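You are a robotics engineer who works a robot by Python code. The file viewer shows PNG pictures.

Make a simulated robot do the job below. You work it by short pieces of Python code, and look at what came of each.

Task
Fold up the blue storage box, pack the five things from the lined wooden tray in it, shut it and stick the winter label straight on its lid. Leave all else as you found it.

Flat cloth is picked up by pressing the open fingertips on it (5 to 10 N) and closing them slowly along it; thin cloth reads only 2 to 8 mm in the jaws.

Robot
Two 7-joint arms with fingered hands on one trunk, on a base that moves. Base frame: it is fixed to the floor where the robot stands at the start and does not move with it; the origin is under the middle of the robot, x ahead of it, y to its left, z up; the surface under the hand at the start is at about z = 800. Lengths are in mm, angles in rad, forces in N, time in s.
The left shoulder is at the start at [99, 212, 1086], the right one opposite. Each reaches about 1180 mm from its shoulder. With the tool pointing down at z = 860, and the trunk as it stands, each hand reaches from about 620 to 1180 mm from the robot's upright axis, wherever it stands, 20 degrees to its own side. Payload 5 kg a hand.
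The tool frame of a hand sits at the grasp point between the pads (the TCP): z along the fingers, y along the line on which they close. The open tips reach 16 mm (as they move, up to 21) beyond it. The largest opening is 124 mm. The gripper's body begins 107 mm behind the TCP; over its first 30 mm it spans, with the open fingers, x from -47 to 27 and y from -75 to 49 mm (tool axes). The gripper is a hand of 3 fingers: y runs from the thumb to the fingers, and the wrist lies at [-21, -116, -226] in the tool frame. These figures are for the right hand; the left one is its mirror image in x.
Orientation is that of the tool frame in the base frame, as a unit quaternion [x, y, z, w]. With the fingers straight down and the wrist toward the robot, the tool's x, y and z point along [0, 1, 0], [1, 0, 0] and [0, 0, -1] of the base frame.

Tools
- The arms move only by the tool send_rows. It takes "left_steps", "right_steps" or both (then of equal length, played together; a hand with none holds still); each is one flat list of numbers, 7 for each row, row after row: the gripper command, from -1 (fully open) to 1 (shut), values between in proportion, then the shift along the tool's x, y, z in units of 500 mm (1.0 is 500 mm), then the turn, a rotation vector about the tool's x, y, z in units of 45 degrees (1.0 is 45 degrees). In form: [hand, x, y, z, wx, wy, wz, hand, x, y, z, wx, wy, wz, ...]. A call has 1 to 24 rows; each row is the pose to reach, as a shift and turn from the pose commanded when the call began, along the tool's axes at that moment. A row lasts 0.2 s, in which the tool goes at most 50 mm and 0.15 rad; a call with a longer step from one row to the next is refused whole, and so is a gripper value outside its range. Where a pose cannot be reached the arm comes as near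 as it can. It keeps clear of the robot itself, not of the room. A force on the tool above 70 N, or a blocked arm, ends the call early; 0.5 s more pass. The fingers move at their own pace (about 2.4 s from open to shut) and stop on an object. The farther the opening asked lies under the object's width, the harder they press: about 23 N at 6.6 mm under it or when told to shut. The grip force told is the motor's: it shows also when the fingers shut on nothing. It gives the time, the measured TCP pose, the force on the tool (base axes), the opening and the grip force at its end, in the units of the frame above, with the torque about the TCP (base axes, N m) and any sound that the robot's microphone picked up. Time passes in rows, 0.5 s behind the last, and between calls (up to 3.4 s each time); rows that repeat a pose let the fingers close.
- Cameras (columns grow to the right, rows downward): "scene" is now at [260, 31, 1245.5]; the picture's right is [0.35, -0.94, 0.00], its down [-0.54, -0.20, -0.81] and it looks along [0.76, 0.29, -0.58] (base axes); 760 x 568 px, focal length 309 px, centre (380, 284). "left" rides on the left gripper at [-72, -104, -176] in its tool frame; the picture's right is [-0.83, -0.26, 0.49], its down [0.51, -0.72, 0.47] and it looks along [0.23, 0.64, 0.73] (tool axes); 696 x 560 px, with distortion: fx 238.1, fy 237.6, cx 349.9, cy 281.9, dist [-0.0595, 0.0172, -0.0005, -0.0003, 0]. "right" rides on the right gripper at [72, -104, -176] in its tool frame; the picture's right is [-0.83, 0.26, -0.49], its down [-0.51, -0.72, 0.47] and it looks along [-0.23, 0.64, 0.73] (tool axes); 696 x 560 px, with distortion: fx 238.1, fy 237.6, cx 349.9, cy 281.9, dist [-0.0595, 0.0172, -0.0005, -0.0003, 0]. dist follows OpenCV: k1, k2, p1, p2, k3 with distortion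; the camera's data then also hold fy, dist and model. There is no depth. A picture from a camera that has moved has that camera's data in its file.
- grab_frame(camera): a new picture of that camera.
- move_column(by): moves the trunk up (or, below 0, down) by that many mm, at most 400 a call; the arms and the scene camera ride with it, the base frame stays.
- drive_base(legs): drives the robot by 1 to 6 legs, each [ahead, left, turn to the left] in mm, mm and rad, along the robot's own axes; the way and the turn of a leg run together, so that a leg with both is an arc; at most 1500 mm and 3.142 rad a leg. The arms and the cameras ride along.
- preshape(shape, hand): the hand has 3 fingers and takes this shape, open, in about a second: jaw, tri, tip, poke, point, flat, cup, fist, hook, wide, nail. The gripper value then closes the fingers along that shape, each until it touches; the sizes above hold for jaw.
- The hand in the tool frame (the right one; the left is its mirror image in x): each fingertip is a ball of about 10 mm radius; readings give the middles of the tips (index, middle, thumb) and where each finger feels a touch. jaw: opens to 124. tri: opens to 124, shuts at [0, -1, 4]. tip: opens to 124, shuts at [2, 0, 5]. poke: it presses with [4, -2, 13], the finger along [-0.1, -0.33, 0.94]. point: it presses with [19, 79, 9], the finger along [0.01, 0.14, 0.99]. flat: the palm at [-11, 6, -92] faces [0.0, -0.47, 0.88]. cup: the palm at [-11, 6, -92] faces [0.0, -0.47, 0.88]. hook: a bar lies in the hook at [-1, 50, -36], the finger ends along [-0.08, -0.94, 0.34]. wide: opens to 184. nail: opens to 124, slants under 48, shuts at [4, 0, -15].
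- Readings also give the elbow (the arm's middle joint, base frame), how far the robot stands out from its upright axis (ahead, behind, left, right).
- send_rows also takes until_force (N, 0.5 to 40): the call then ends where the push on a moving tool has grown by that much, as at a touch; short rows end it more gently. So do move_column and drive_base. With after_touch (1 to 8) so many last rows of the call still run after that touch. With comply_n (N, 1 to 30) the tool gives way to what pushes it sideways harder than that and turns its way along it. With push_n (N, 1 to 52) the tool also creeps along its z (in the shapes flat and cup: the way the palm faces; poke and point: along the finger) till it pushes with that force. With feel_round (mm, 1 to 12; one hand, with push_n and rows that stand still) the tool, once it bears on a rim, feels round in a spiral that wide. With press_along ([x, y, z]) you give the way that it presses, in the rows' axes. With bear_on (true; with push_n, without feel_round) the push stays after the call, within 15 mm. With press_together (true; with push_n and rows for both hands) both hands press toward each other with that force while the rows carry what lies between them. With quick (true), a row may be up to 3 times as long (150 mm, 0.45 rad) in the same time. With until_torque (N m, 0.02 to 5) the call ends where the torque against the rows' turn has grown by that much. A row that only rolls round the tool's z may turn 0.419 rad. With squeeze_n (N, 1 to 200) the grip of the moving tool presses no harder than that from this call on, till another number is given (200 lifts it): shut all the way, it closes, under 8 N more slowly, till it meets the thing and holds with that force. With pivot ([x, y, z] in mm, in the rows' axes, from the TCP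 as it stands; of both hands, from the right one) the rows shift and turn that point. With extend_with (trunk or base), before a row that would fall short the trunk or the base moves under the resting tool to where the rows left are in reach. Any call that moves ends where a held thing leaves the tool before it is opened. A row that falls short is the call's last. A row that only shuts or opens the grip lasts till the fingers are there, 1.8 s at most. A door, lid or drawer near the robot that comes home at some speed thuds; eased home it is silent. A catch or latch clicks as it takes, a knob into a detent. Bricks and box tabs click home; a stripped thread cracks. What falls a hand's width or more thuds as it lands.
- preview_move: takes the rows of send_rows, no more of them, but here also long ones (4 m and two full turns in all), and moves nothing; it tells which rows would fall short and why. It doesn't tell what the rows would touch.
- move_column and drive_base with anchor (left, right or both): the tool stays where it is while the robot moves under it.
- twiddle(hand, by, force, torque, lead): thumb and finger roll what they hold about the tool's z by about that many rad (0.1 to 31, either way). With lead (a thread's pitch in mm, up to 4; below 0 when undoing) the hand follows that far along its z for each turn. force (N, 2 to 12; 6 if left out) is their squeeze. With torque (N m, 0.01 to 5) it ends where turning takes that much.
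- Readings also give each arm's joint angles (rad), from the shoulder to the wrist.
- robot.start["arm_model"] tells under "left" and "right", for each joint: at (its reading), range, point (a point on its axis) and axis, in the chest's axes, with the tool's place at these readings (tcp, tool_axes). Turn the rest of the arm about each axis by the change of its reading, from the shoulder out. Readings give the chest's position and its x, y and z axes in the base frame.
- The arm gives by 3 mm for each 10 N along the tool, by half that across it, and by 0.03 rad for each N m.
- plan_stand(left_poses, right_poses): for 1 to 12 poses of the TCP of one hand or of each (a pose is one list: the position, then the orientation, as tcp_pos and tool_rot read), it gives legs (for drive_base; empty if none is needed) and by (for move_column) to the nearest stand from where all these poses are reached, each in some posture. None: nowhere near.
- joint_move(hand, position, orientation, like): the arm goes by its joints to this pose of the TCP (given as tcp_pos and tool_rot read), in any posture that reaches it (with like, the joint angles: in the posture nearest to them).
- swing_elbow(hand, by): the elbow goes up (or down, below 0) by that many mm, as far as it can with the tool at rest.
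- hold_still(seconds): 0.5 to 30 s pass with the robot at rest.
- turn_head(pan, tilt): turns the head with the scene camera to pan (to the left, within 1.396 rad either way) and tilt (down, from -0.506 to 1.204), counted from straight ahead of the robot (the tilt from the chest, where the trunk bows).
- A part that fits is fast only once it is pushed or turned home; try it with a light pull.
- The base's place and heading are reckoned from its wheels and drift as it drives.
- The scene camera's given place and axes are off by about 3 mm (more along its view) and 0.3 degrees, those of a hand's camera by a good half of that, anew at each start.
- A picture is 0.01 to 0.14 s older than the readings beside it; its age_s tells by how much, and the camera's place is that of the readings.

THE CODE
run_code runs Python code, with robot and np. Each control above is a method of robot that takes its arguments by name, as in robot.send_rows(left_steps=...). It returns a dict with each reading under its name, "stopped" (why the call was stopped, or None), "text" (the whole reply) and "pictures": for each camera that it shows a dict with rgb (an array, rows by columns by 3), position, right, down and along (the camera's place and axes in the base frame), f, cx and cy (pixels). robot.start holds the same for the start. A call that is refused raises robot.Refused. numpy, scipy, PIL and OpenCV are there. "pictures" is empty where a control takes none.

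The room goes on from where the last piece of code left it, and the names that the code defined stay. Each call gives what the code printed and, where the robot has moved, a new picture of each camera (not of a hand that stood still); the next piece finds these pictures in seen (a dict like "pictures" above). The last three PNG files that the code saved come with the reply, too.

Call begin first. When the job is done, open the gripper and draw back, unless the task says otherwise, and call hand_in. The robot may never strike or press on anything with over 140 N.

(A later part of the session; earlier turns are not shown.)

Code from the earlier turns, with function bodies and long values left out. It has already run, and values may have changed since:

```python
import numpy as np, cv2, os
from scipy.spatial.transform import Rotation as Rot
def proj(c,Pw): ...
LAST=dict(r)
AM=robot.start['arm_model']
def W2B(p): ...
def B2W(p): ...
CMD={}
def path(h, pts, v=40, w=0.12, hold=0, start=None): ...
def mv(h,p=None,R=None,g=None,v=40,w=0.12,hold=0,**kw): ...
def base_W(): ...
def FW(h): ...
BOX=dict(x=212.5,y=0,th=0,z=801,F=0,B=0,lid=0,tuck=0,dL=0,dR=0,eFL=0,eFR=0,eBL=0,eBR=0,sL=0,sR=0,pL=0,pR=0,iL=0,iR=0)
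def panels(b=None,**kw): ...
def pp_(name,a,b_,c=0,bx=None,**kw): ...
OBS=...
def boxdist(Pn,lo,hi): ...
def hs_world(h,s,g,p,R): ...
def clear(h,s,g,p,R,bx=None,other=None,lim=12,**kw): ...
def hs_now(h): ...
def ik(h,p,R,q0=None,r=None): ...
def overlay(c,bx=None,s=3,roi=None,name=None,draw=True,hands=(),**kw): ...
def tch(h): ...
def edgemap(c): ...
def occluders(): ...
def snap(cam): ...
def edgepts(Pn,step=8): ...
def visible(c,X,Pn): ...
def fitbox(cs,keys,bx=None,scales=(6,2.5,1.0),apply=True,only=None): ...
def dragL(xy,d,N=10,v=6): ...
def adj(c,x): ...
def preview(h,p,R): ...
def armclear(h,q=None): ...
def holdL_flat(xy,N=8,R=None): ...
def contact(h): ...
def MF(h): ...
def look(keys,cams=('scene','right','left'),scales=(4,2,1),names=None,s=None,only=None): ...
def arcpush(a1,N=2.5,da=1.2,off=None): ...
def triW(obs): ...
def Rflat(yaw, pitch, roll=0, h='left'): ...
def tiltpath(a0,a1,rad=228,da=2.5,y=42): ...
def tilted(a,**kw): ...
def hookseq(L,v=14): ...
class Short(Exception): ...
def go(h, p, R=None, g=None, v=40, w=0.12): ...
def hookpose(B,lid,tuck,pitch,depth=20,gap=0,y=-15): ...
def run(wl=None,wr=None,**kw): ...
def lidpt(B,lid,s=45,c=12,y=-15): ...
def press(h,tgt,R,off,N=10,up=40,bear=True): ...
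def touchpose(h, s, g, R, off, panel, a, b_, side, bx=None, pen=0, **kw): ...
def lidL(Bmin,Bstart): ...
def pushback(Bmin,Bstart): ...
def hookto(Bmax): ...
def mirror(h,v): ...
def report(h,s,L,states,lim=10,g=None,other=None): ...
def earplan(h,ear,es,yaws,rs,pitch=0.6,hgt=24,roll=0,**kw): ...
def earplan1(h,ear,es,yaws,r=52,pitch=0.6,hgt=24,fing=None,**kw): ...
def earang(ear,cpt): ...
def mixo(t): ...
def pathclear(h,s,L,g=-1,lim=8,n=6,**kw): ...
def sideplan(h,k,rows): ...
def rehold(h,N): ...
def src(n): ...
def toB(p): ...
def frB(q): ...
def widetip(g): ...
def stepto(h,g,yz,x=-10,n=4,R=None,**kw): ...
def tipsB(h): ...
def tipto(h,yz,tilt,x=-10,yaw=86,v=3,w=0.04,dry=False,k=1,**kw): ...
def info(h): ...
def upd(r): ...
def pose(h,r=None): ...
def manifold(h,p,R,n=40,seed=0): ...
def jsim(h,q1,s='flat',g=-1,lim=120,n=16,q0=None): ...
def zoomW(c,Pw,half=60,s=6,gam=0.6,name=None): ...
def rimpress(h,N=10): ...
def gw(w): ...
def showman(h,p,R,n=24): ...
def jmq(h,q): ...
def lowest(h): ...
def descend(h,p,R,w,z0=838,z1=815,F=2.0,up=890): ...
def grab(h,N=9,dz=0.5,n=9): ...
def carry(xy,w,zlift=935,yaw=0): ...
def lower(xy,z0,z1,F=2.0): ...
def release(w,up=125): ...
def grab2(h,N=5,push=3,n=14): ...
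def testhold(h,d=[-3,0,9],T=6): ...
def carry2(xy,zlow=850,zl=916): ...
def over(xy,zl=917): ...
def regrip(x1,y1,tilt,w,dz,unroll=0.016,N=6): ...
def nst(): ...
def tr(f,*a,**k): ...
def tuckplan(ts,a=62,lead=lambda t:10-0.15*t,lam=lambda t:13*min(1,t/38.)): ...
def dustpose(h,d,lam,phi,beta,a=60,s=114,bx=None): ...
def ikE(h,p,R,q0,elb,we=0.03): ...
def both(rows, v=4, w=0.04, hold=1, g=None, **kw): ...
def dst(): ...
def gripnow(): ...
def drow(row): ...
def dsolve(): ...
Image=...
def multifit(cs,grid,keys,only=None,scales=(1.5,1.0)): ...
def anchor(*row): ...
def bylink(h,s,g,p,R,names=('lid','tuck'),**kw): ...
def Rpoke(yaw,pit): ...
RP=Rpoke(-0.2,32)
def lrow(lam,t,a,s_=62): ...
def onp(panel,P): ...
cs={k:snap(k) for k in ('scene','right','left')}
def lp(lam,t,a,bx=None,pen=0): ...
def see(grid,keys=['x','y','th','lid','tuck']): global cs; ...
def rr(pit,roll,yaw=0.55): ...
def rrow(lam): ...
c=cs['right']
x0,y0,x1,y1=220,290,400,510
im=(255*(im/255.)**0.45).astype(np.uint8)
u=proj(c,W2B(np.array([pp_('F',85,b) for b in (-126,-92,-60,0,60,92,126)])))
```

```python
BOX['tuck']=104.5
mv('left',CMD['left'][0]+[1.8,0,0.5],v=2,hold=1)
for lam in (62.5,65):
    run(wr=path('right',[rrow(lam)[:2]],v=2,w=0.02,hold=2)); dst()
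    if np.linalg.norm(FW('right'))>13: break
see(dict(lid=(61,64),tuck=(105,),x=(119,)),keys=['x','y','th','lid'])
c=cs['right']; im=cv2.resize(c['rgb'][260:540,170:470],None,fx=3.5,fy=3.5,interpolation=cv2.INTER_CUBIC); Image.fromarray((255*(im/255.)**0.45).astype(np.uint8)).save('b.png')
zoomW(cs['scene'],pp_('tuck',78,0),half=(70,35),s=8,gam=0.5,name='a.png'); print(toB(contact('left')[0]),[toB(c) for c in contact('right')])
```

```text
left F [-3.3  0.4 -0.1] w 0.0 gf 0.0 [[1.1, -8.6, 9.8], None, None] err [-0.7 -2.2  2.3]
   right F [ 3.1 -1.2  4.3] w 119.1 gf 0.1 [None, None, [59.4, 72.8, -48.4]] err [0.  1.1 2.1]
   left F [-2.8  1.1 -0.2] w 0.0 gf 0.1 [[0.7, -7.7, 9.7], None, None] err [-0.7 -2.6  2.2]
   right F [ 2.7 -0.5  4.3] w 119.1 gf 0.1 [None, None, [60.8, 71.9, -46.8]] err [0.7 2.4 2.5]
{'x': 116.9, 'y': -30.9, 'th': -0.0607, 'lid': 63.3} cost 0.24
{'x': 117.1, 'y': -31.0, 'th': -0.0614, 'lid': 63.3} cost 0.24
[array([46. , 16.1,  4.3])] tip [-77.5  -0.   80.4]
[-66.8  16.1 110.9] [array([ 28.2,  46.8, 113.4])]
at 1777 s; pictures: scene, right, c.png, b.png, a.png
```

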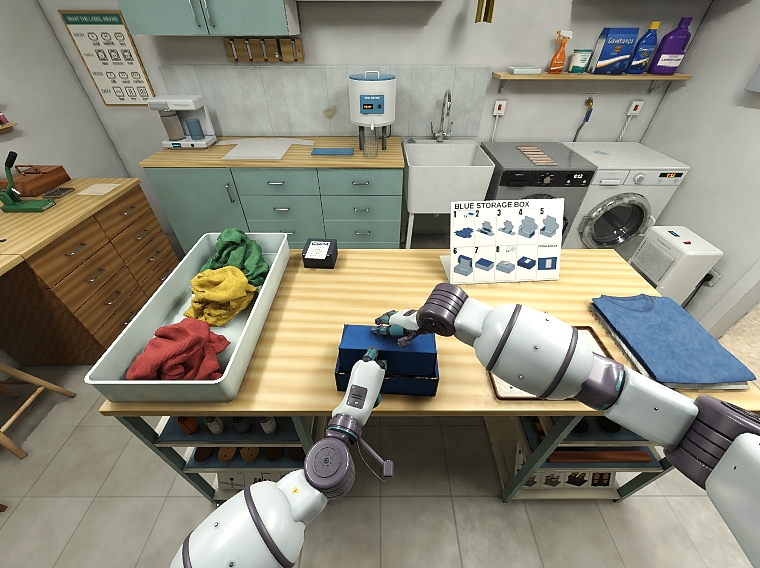

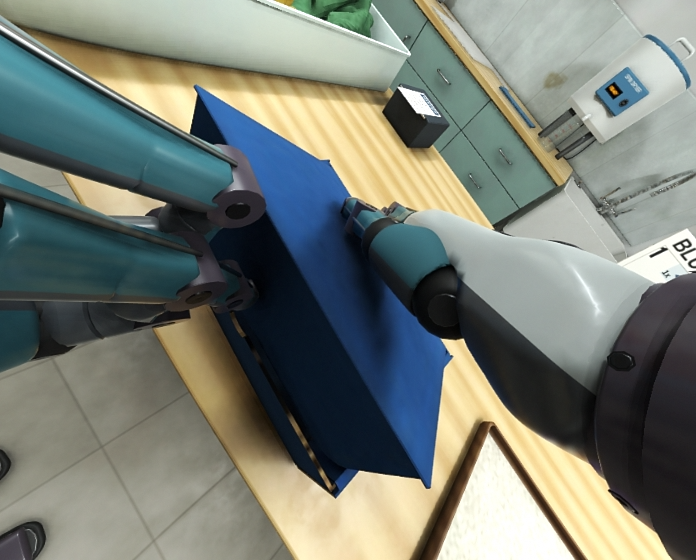

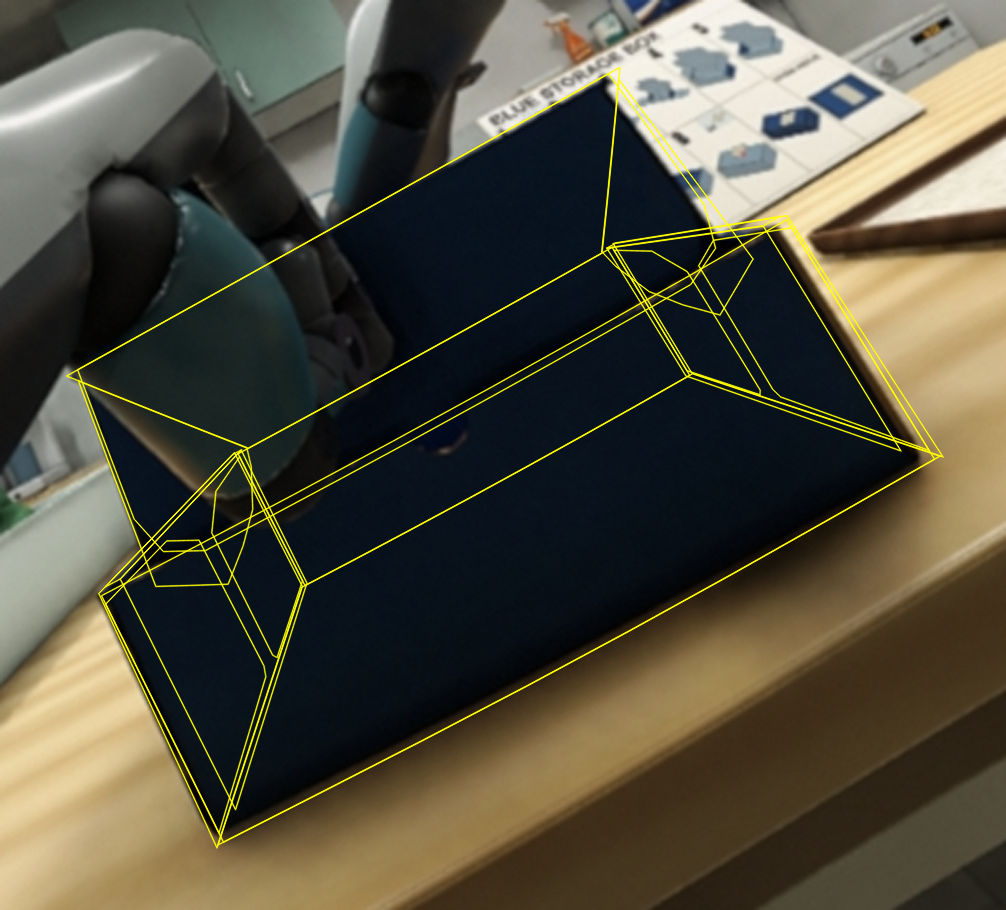

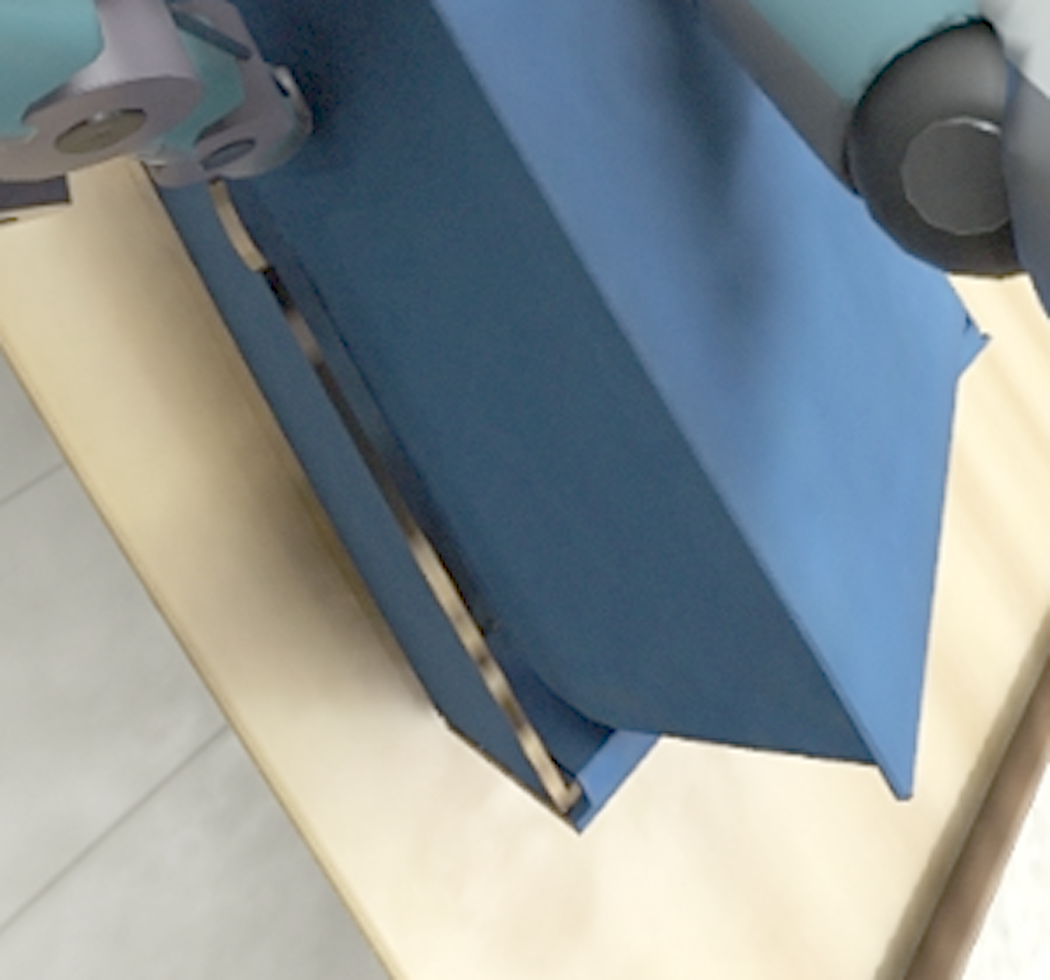

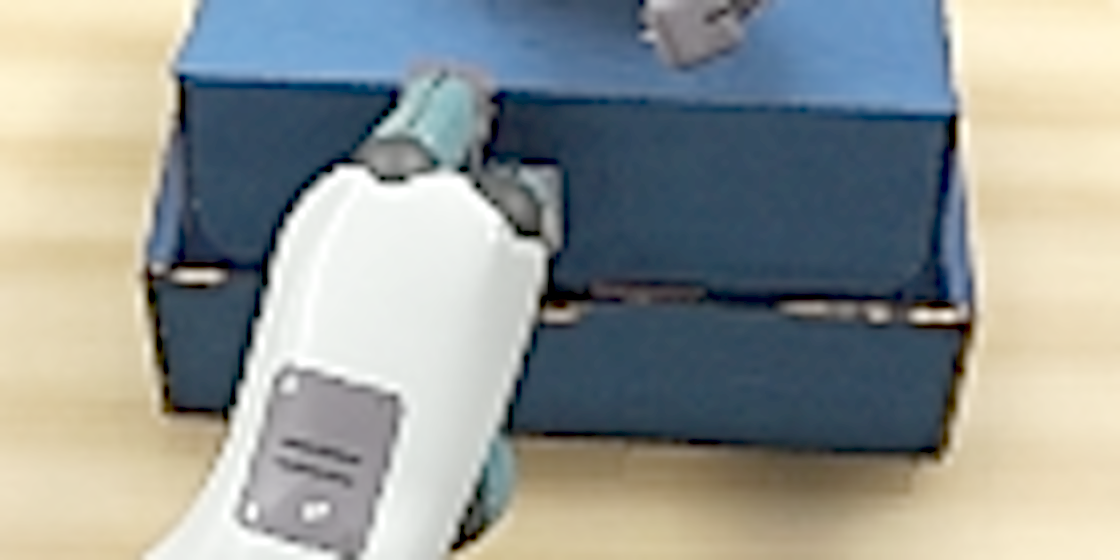

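```python
pl=CMD['left'][0].copy()
for lam,dx in ((68,-1.5),(71.5,-4)):
    both([{'right':rrow(lam)[:2],'left':(pl+[dx,0,0],RP)}],v=2,w=0.02,hold=2); dst()
    if np.linalg.norm(FW('right'))>13: break
BOX['tuck']=104
see(dict(lid=(67,69),tuck=(104,),x=(117,)),keys=['x','y','th','lid'])
c=cs['right']; im=cv2.resize(c['rgb'][260:540,150:450],None,fx=3.5,fy=3.5,interpolation=cv2.INTER_CUBIC); Image.fromarray((255*(im/255.)**0.45).astype(np.uint8)).save('b.png')
zoomW(cs['scene'],pp_('tuck',58,0),half=(70,35),s=8,gam=0.5,name='a.png'); print([toB(c) for c in contact('left') or []],[toB(c) for c in contact('right')])
```

```text
left F [-3.8  0.3 -0.4] w 0.0 gf 0.1 [[0.6, -9.2, 10.9], None, None] err [-2.3 -2.1  0.5]
   right F [5.1 1.4 5.1] w 119.1 gf 0.1 [None, None, [61.6, 71.6, -48.8]] err [1.  1.4 4. ]
   left F [-2.7  0.3 -0.6] w 0.0 gf 0.1 [[0.9, -8.1, 9.8], None, None] err [-0.6 -2.5  1.6]
   right F [0.6 0.8 5.2] w 119.1 gf 0.0 [None, None, [52.0, 75.7, -47.3]] err [0.5 1.9 1. ]
{'x': 117.4, 'y': -30.7, 'th': -0.0581, 'lid': 67.2} cost 0.21
{'x': 117.4, 'y': -30.6, 'th': -0.0578, 'lid': 67.2} cost 0.21
[array([37.2, 16.1,  0.9])] tip [-78.3   0.   69.7]
[array([-71.1,  16.1, 109.9])] [array([ 31. ,  36.5, 106.3])]
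at 1780 s; pictures: scene, right, left, c.png, b.png, a.png
```

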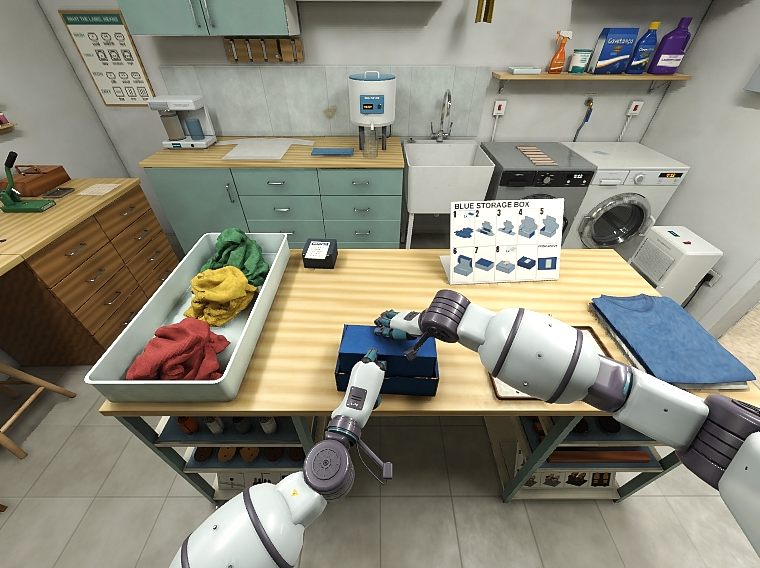

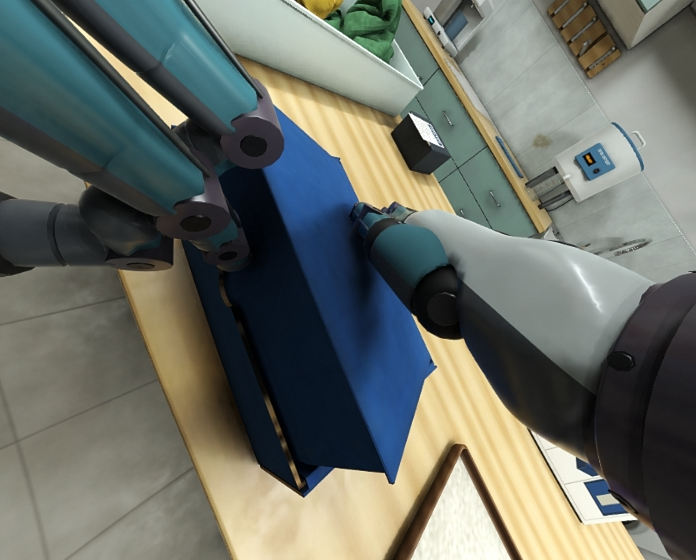

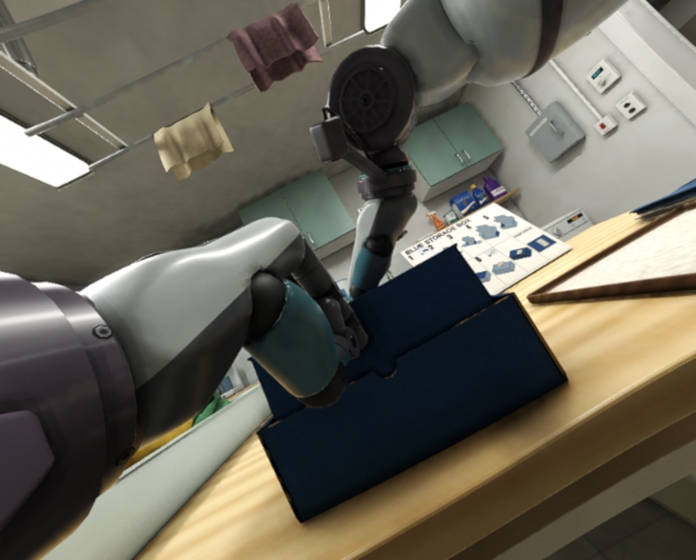

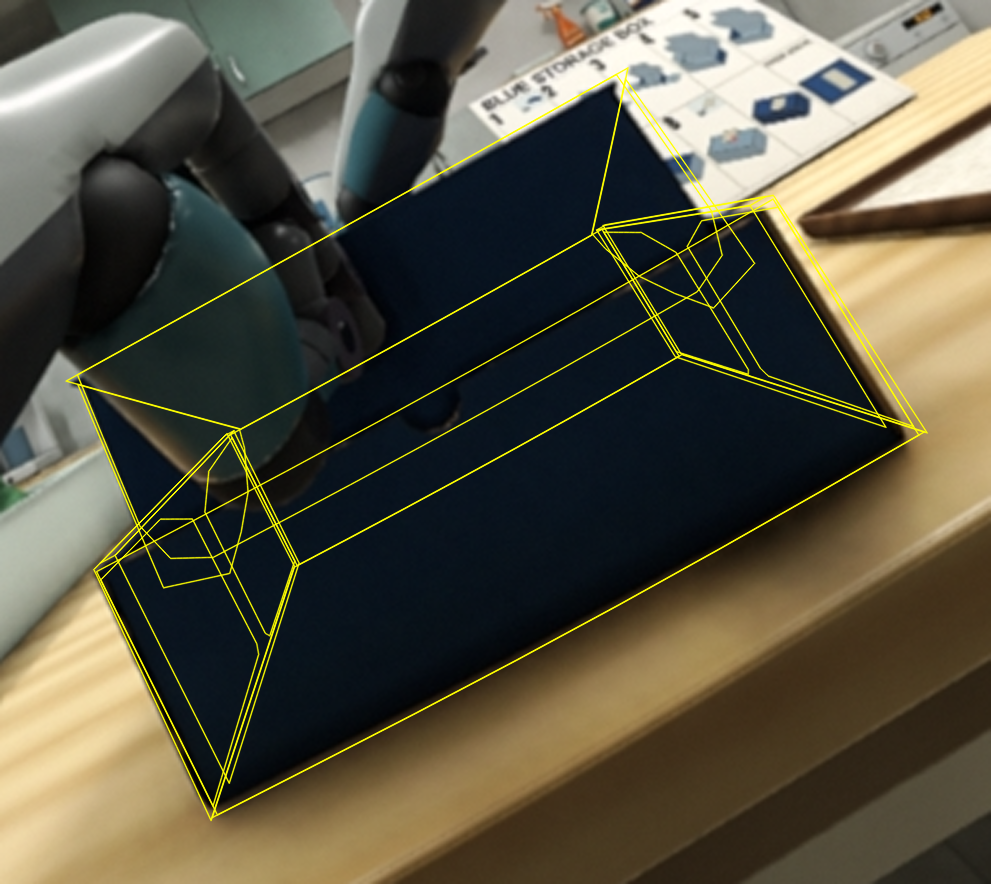

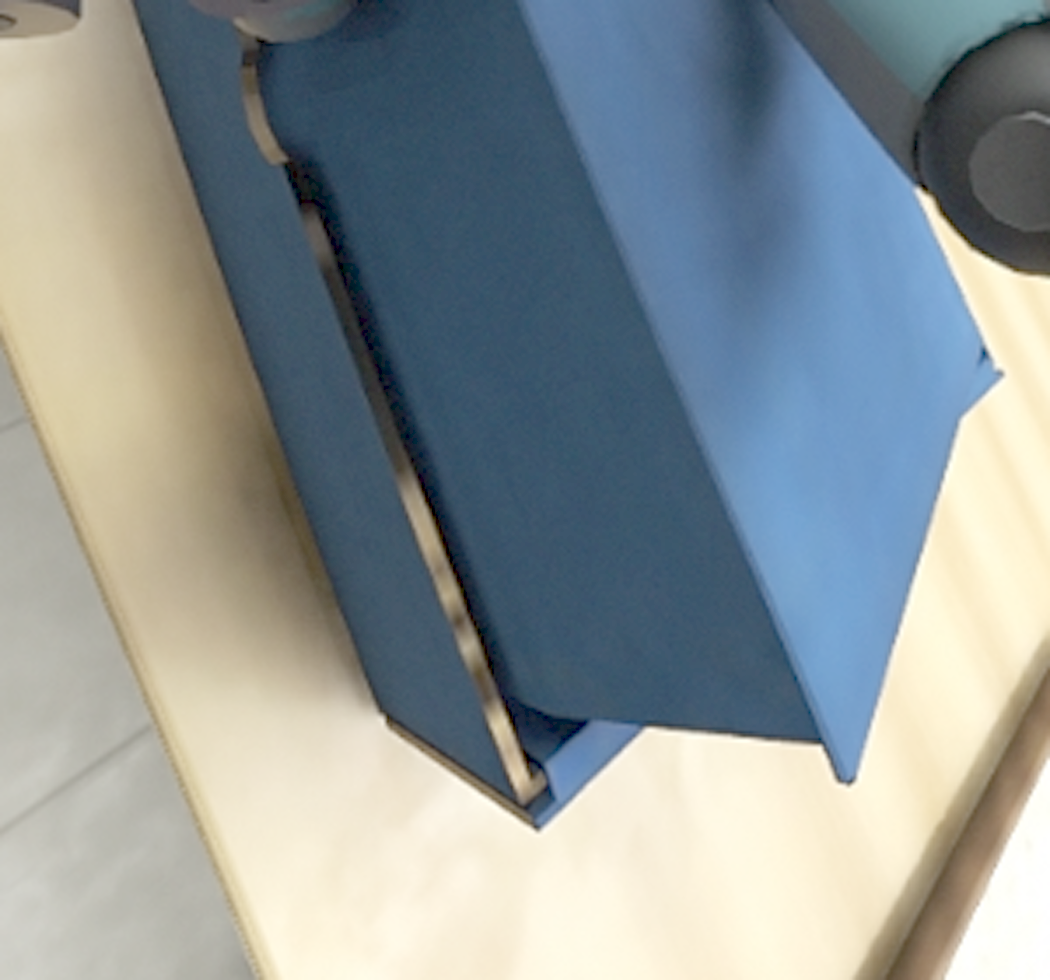

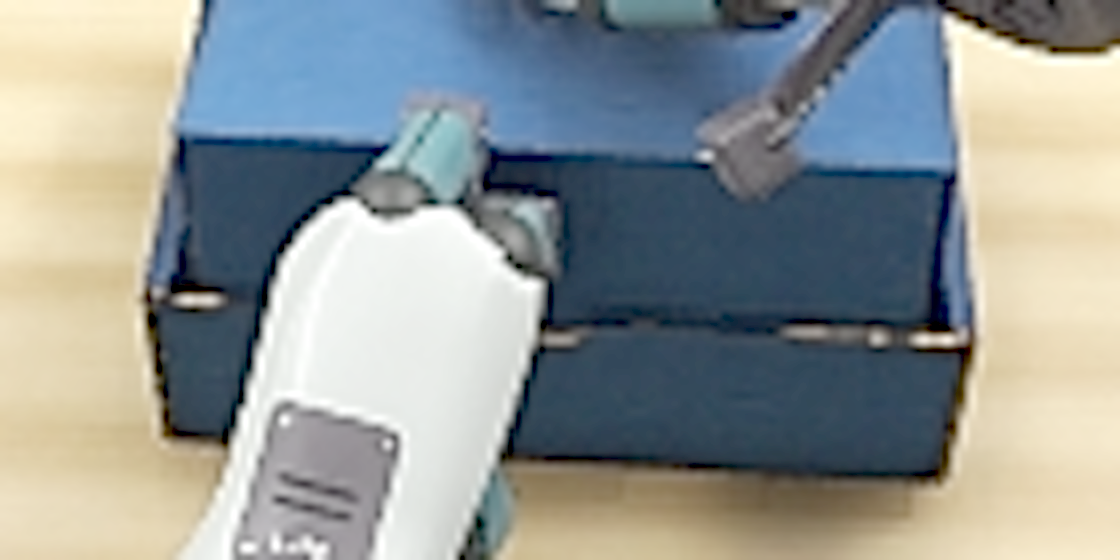

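```python
pl=CMD['left'][0].copy()
mv('left',pl+[-12,0,-1],v=3,hold=1); dst()
mv('left',pl+[-45,10,0],v=12); mv('left',[-25,130,930],v=25,hold=1); dst()
T0=panels()['base'][0]; Ph=frB([83,0,84]); p0,R0=CMD['right']
def rh(dl):
    Q=Rot.from_rotvec(-T0[:3,1]*np.radians(dl)).as_matrix(); return Ph+Q@(p0-Ph),Q@R0
for dl in (0,5,10,15,23):
    p,R=rh(dl); q,e,el,wr=ik('right',p,R); rg=np.array(AM['right']['range']); m=np.minimum(q-rg[:,0],rg[:,1]-q)
    print(dl,p,round(m.min(),2),m.argmin()+1,bylink('right','flat',-1,p,R,names=('lid','B','F','sR'),lid=67.2+dl,tuck=95),clear('right','flat',-1,p,R,other=hs_now('left'),lim=20,lid=67.2+dl).get('hand'),armclear('right',q),np.round(el))
see(dict(lid=(66,68),tuck=(101,),x=(117,)),keys=['x','y','th','lid'])
```

```text
left F [-0.2 -0.3  0.1] w 0.0 gf 0.1 None err [-1.8 -1.8  2.5]
   right F [ 1.  -0.   5.4] w 119.1 gf 0.0 [None, None, [54.6, 75.0, -47.4]] err [1.1 1.  2.8]
   left F [-0.5 -0.3  0.2] w 0.0 gf 0.1 None err [ 0.5 -2.   2.1]
   right F [ 2.7 -1.   4.4] w 0.0 gf 0.1 [None, None, [53.3, 75.6, -47.9]] err [1.  1.  2.4]
0 [121.9 -90.6 870.4] 0.66 4 {'idx1': 14, 'idx2': 1, 'idx3': -5, 'mid2': 15, 'mid3': 16, 'th1': 12, 'th2': 1, 'th3': -6} None {} [-226. -501. 1110.]
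5 [123.5 -90.7 864. ] 0.63 4 {'idx1': 14, 'idx2': 1, 'idx3': -5, 'mid2': 15, 'mid3': 16, 'th1': 12, 'th2': 1, 'th3': -6} None {} [-238. -504. 1101.]
10 [125.6 -90.9 857.6] 0.61 4 {'idx1': 14, 'idx2': 1, 'idx3': -5, 'mid2': 15, 'mid3': 16, 'th1': 12, 'th2': 1, 'th3': -6} None {} [-251. -505. 1090.]
15 [128.2 -91.  851.5] 0.6 4 {'idx1': 14, 'idx2': 1, 'idx3': -5, 'mid2': 15, 'mid3': 16, 'th1': 12, 'th2': 1, 'th3': -6} None {} [-265. -505. 1077.]
23 [133.6 -91.3 842.3] 0.61 4 {'idx1': 14, 'idx2': 1, 'idx3': -5, 'mid2': 15, 'mid3': 16, 'th1': 12, 'th2': 1, 'th3': -6} None {} [-288. -501. 1056.]
{'x': 117.5, 'y': -30.5, 'th': -0.0608, 'lid': 67.5} cost 0.22
{'x': 117.5, 'y': -30.5, 'th': -0.061, 'lid': 67.5} cost 0.22
[] tip [-82.2   0.   69.5]
at 1785 s; pictures: scene, right, left, a.png, b.png, c.png
```

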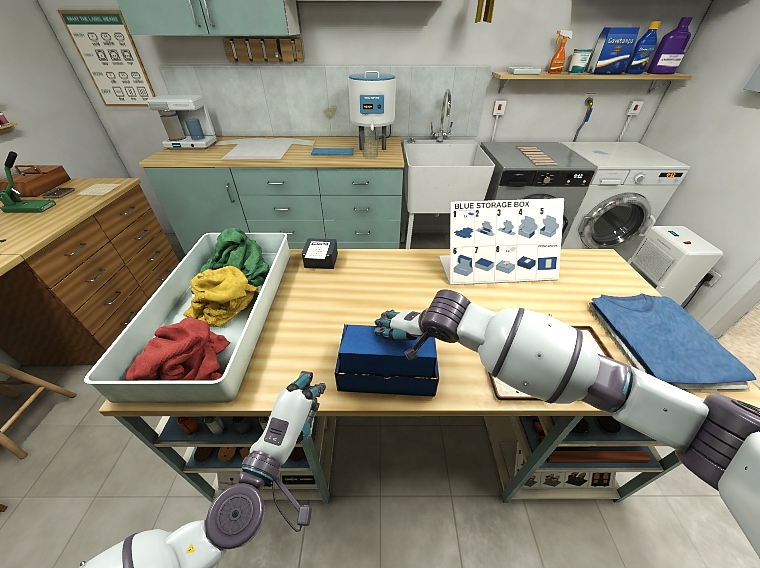

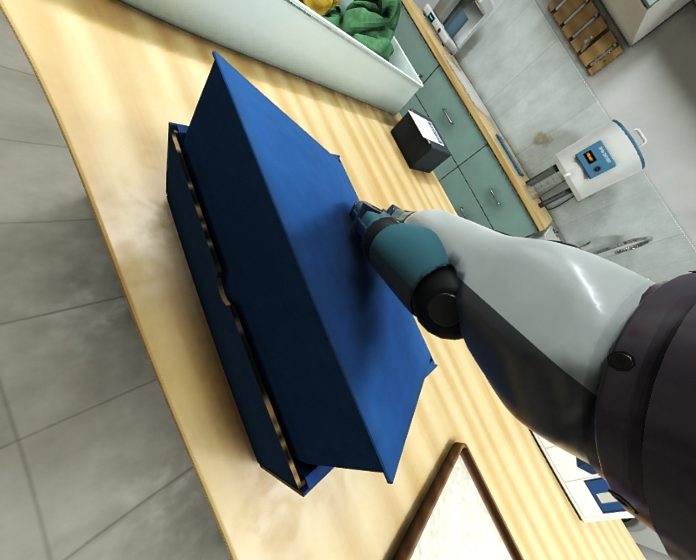

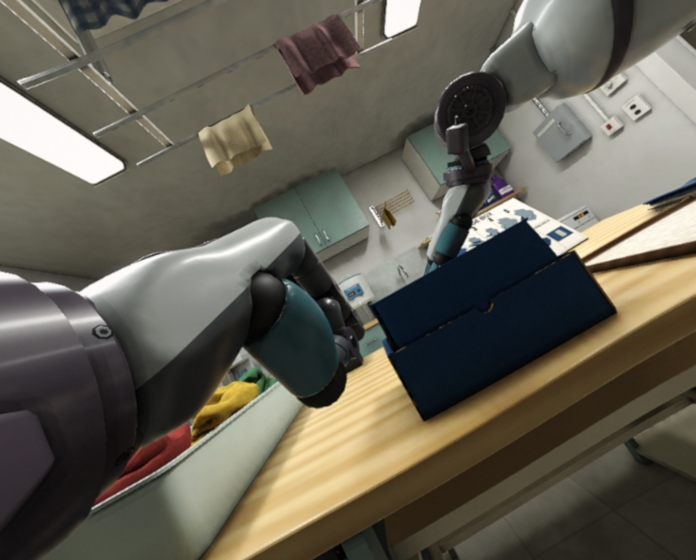

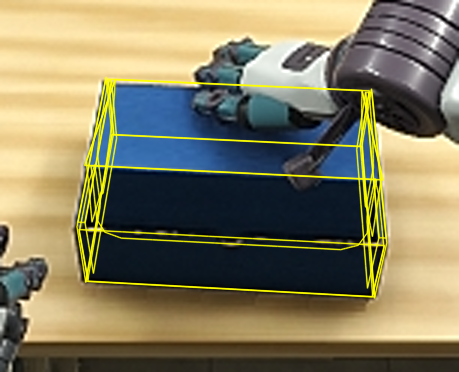

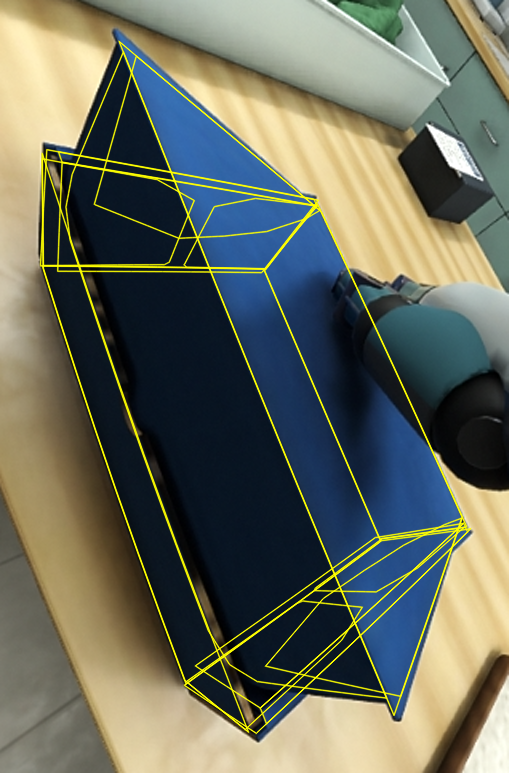

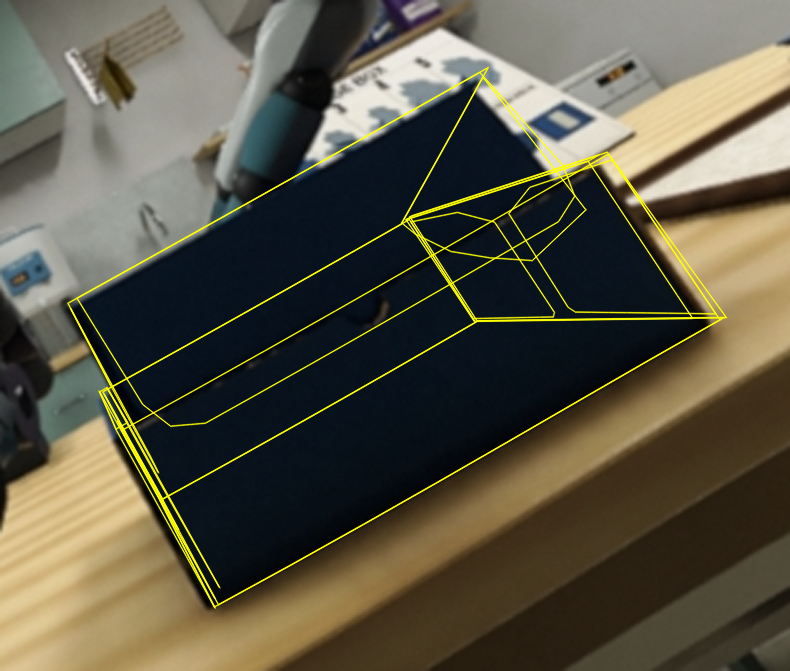

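```python
for dl in (5,10,15,19):
    run(wr=path('right',[rh(dl)],v=2,w=0.02,hold=2)); print(dl,FW('right'),[toB(c) for c in contact('right')])
    if np.linalg.norm(FW('right'))>15: break
BOX['tuck']=93
see(dict(lid=(80,83,86),x=(117,)),keys=['x','y','th','lid'])
```

```text
5 [ 1.9 -0.   5.1] [array([ 30.6,  36.5, 104.2])]
10 [-0.3 -1.1  5.1] [array([27.9, 35.5, 98.1])]
15 [-0.2 -0.   4.5] [array([26.5, 36.7, 91.9])]
19 [ 0.7 -0.1  4.1] [array([27.4, 36.6, 88.6])]
{'x': 117.0, 'y': -33.1, 'th': -0.0618, 'lid': 85.8} cost 0.3
{'x': 117.2, 'y': -31.3, 'th': -0.0614, 'lid': 85.8} cost 0.31
{'x': 118.6, 'y': -33.3, 'th': -0.0691, 'lid': 86.2} cost 0.34
[] tip [-80.2   0.   17.8]
at 1792 s; pictures: scene, right, a.png, b.png, c.png
```

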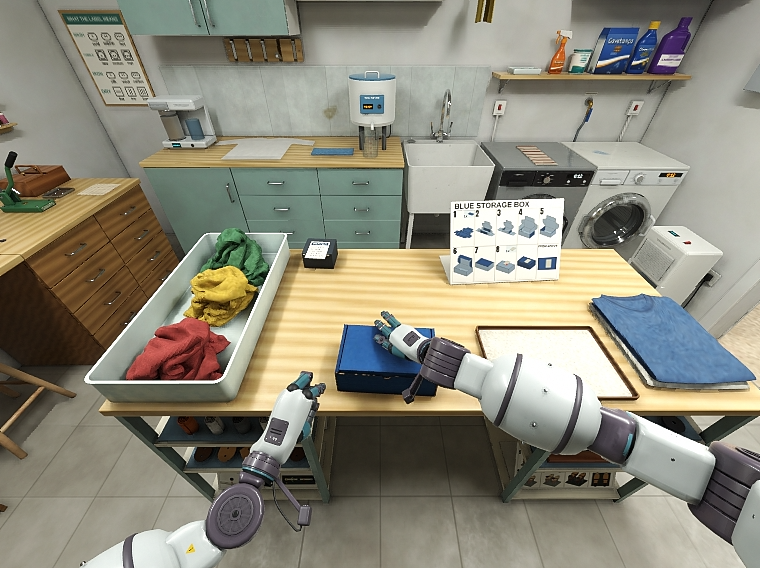

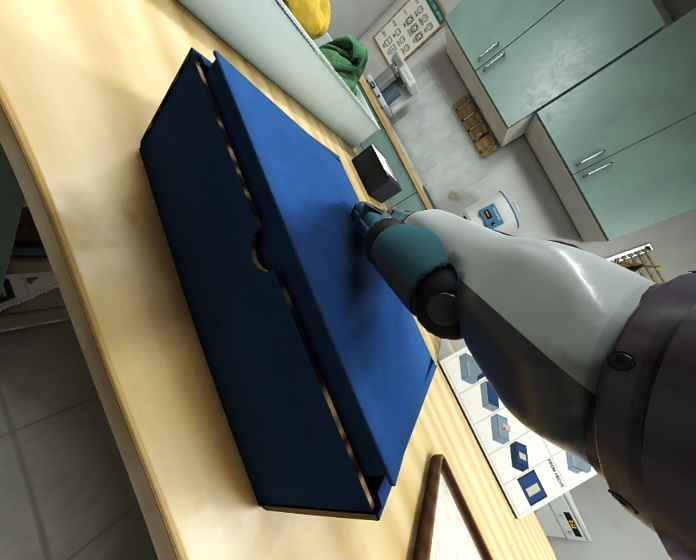

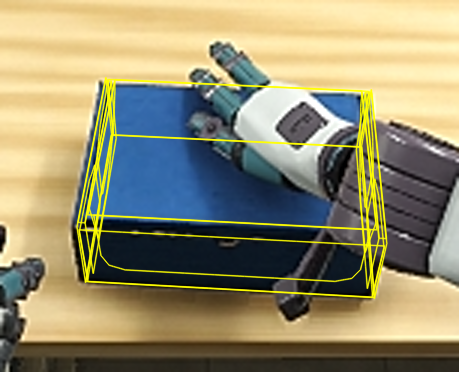

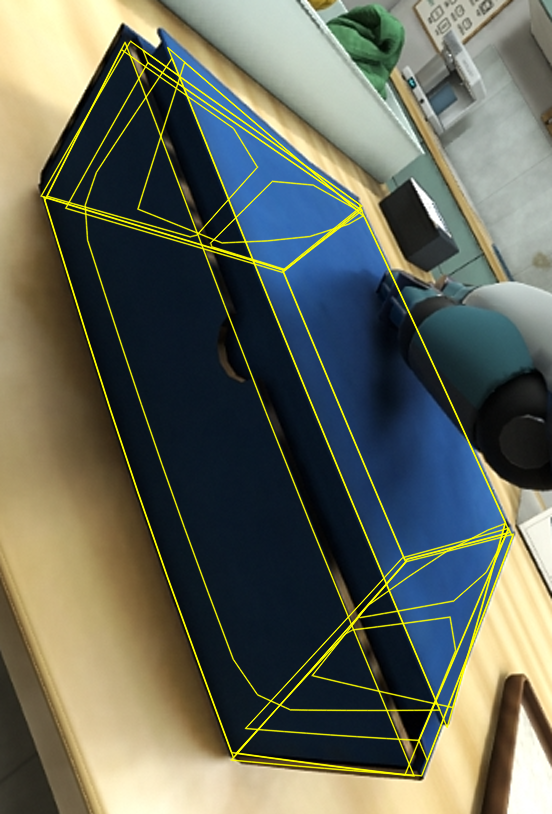

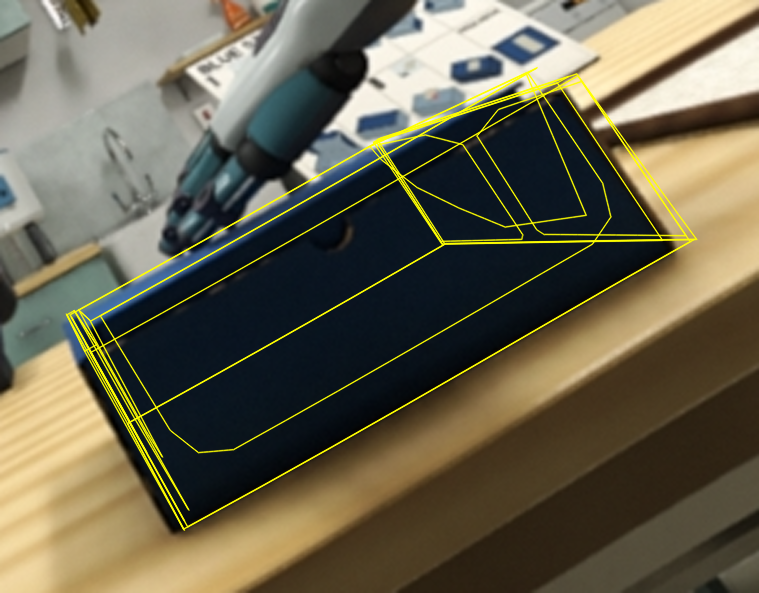

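```python
for dl in (21,23,25,27):
    run(wr=path('right',[rh(dl)],v=2,w=0.015,hold=3)); print(dl,FW('right'),[toB(c) for c in contact('right')])
    if np.linalg.norm(FW('right'))>10: break
BOX['tuck']=90
see(dict(lid=(89,91),x=(117,),y=(-30,)),keys=['x','y','th','lid'])
```

```text
21 [-0.8  0.3  3.8] [array([26.9, 39.6, 85.7])]
23 [-0.2  0.7  4.4] [array([26.8, 39.5, 84.6])]
25 [-1.2 -0.8  4.6] [array([26.8, 40.1, 84.8])]
27 [-1.7  0.   7.2] [array([27.3, 39. , 85.1])]
{'x': 117.5, 'y': -31.9, 'th': -0.0596, 'lid': 90.8} cost 0.24
{'x': 117.4, 'y': -31.3, 'th': -0.0612, 'lid': 90.8} cost 0.25
[] tip [-77.9   0.    3.7]
at 1797 s; pictures: scene, right, a.png, b.png, c.png
```

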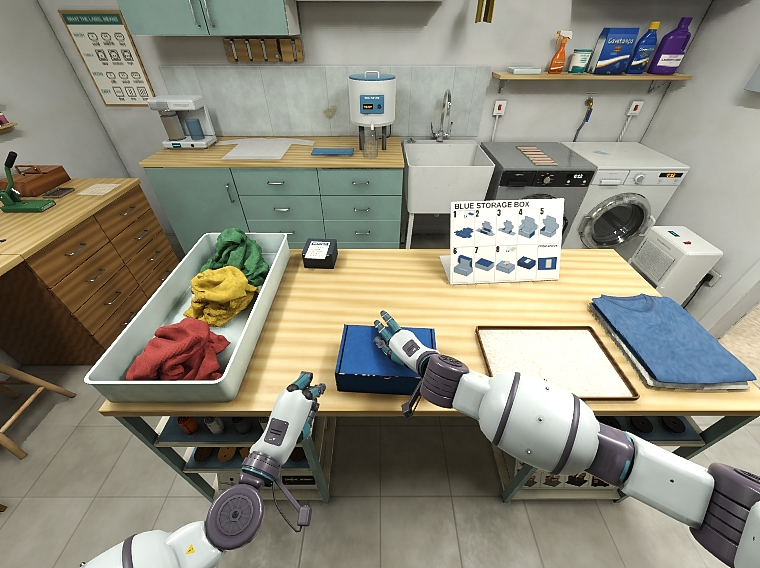

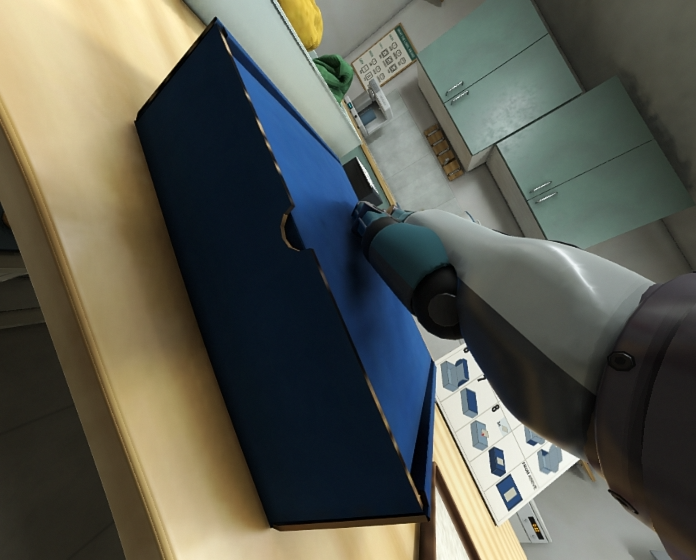

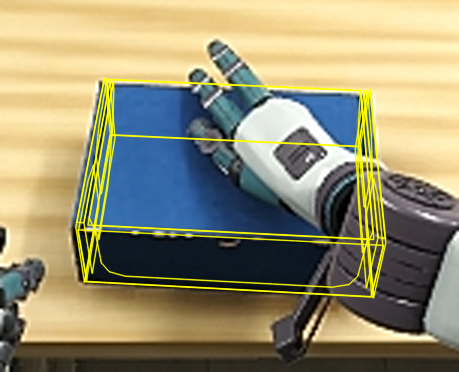

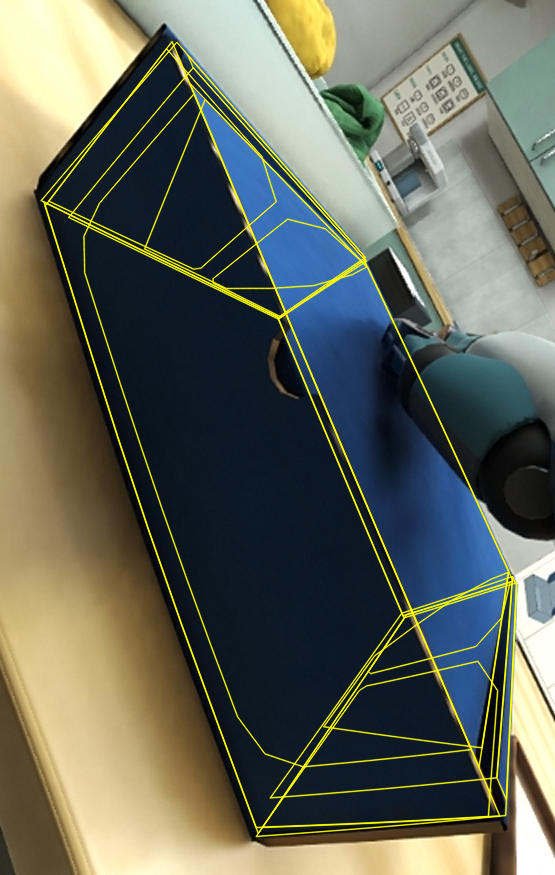

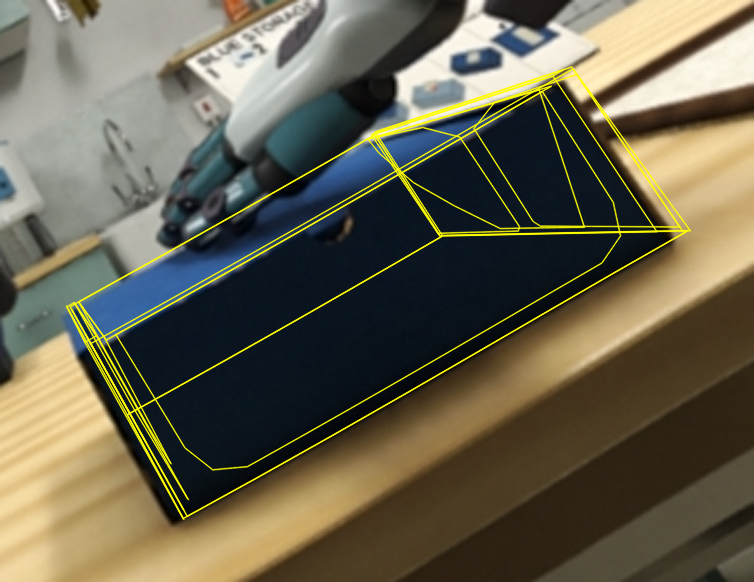

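```python
p1,R1=CMD['right']
mv('right',p1+[0,0,22],R1,v=3,hold=2); print(FW('right'),contact('right'))
def lidpic(name):
    c=snap('right'); Image.fromarray((255*(cv2.resize(c['rgb'][0:560,100:480],None,fx=1.6,fy=1.6,interpolation=cv2.INTER_CUBIC)/255.)**0.6).astype(np.uint8)).save(name); return c
c1=lidpic('a.png')
upd(robot.hold_still(seconds=10)); c2=lidpic('b.png'); print(FW('right'),contact('right'))
```

```text
[-0.5  0.4  0. ] None
[ 0.4 -0.9  0.4] None
at 1809 s; pictures: scene, right, a.png, b.png
```

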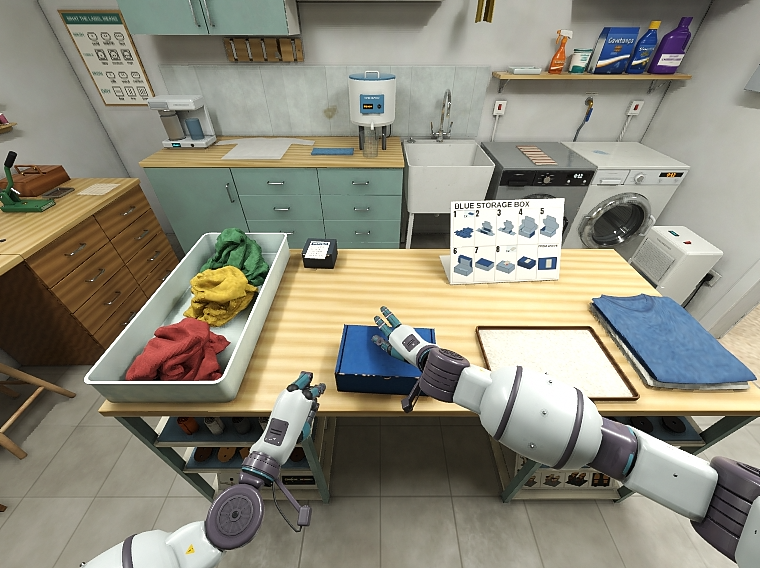

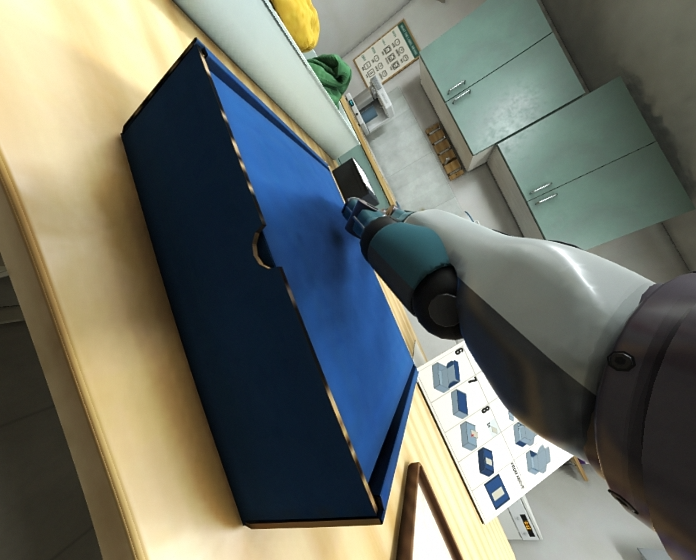

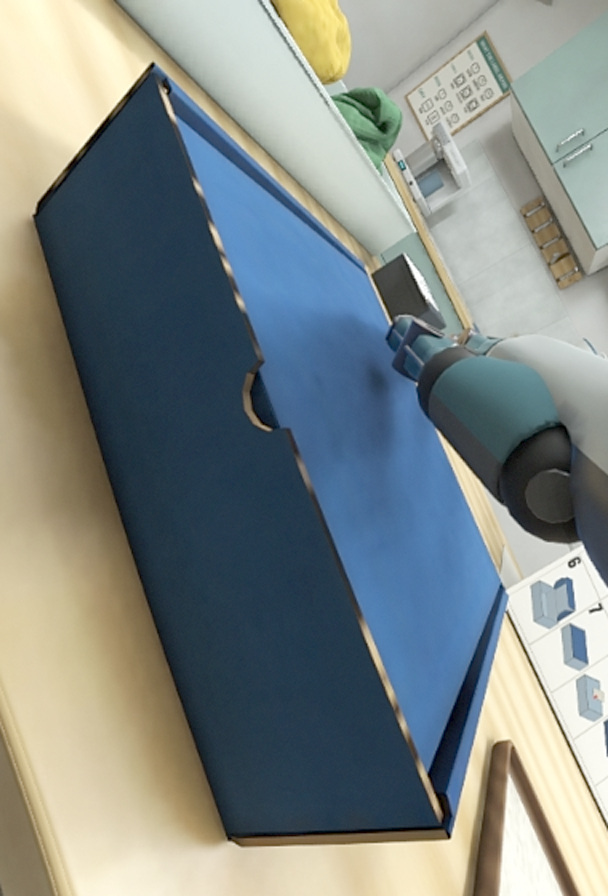

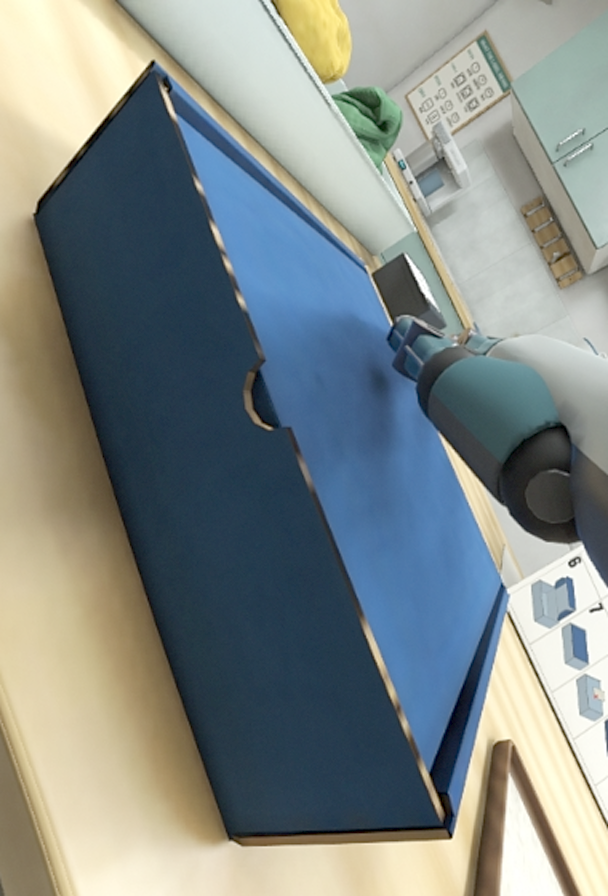

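```python
BOX.update(lid=92,tuck=88,x=117.5,y=-30,th=-0.06)
p1,R1=CMD['right']
mv('right',p1+[0,0,60],R1,v=20)
Rr=Rflat(0.3,np.radians(40),0.0)
go('right',[110,-260,1000],Rr,v=30)
cs=look(['x','y','th'],cams=('scene','right'),scales=(2,1))
zoomW(cs['scene'],[620,240,870],half=(45,35),s=10,gam=0.8,name='c.png')
print({k:v for k,v in LAST.items() if 'stand' in k or 'chest' in k or 'base' in k or 'column' in k or 'should' in k}); print(base_W()); print(OBS)
```

```text
{'x': 118.1, 'y': -29.0, 'th': -0.0622} cost 0.2
{'stands out': [778.0, 260.0, 633.0, 705.0], 'chest position': [1662.5, 792.2, 1375.1], 'chest axes': [[-0.9367, -0.3145, -0.1539], [0.3184, -0.948, -0.0004], [-0.1458, -0.0494, 0.9881]]}
(np.float64(-520.0414582167402), np.float64(-5.942445933884651), -0.004514692820413835)
{'table': ((-12, -1040, 770), (740, 700, 799.5)), 'basket': ((12, 366, 799), (685, 720, 904)), 'tray': ((12, -700, 799), (275, -312, 822)), 'disp': ((545, 175, 799), (700, 300, 885))}
at 1812 s; pictures: scene, right, a.png, b.png, c.png
```

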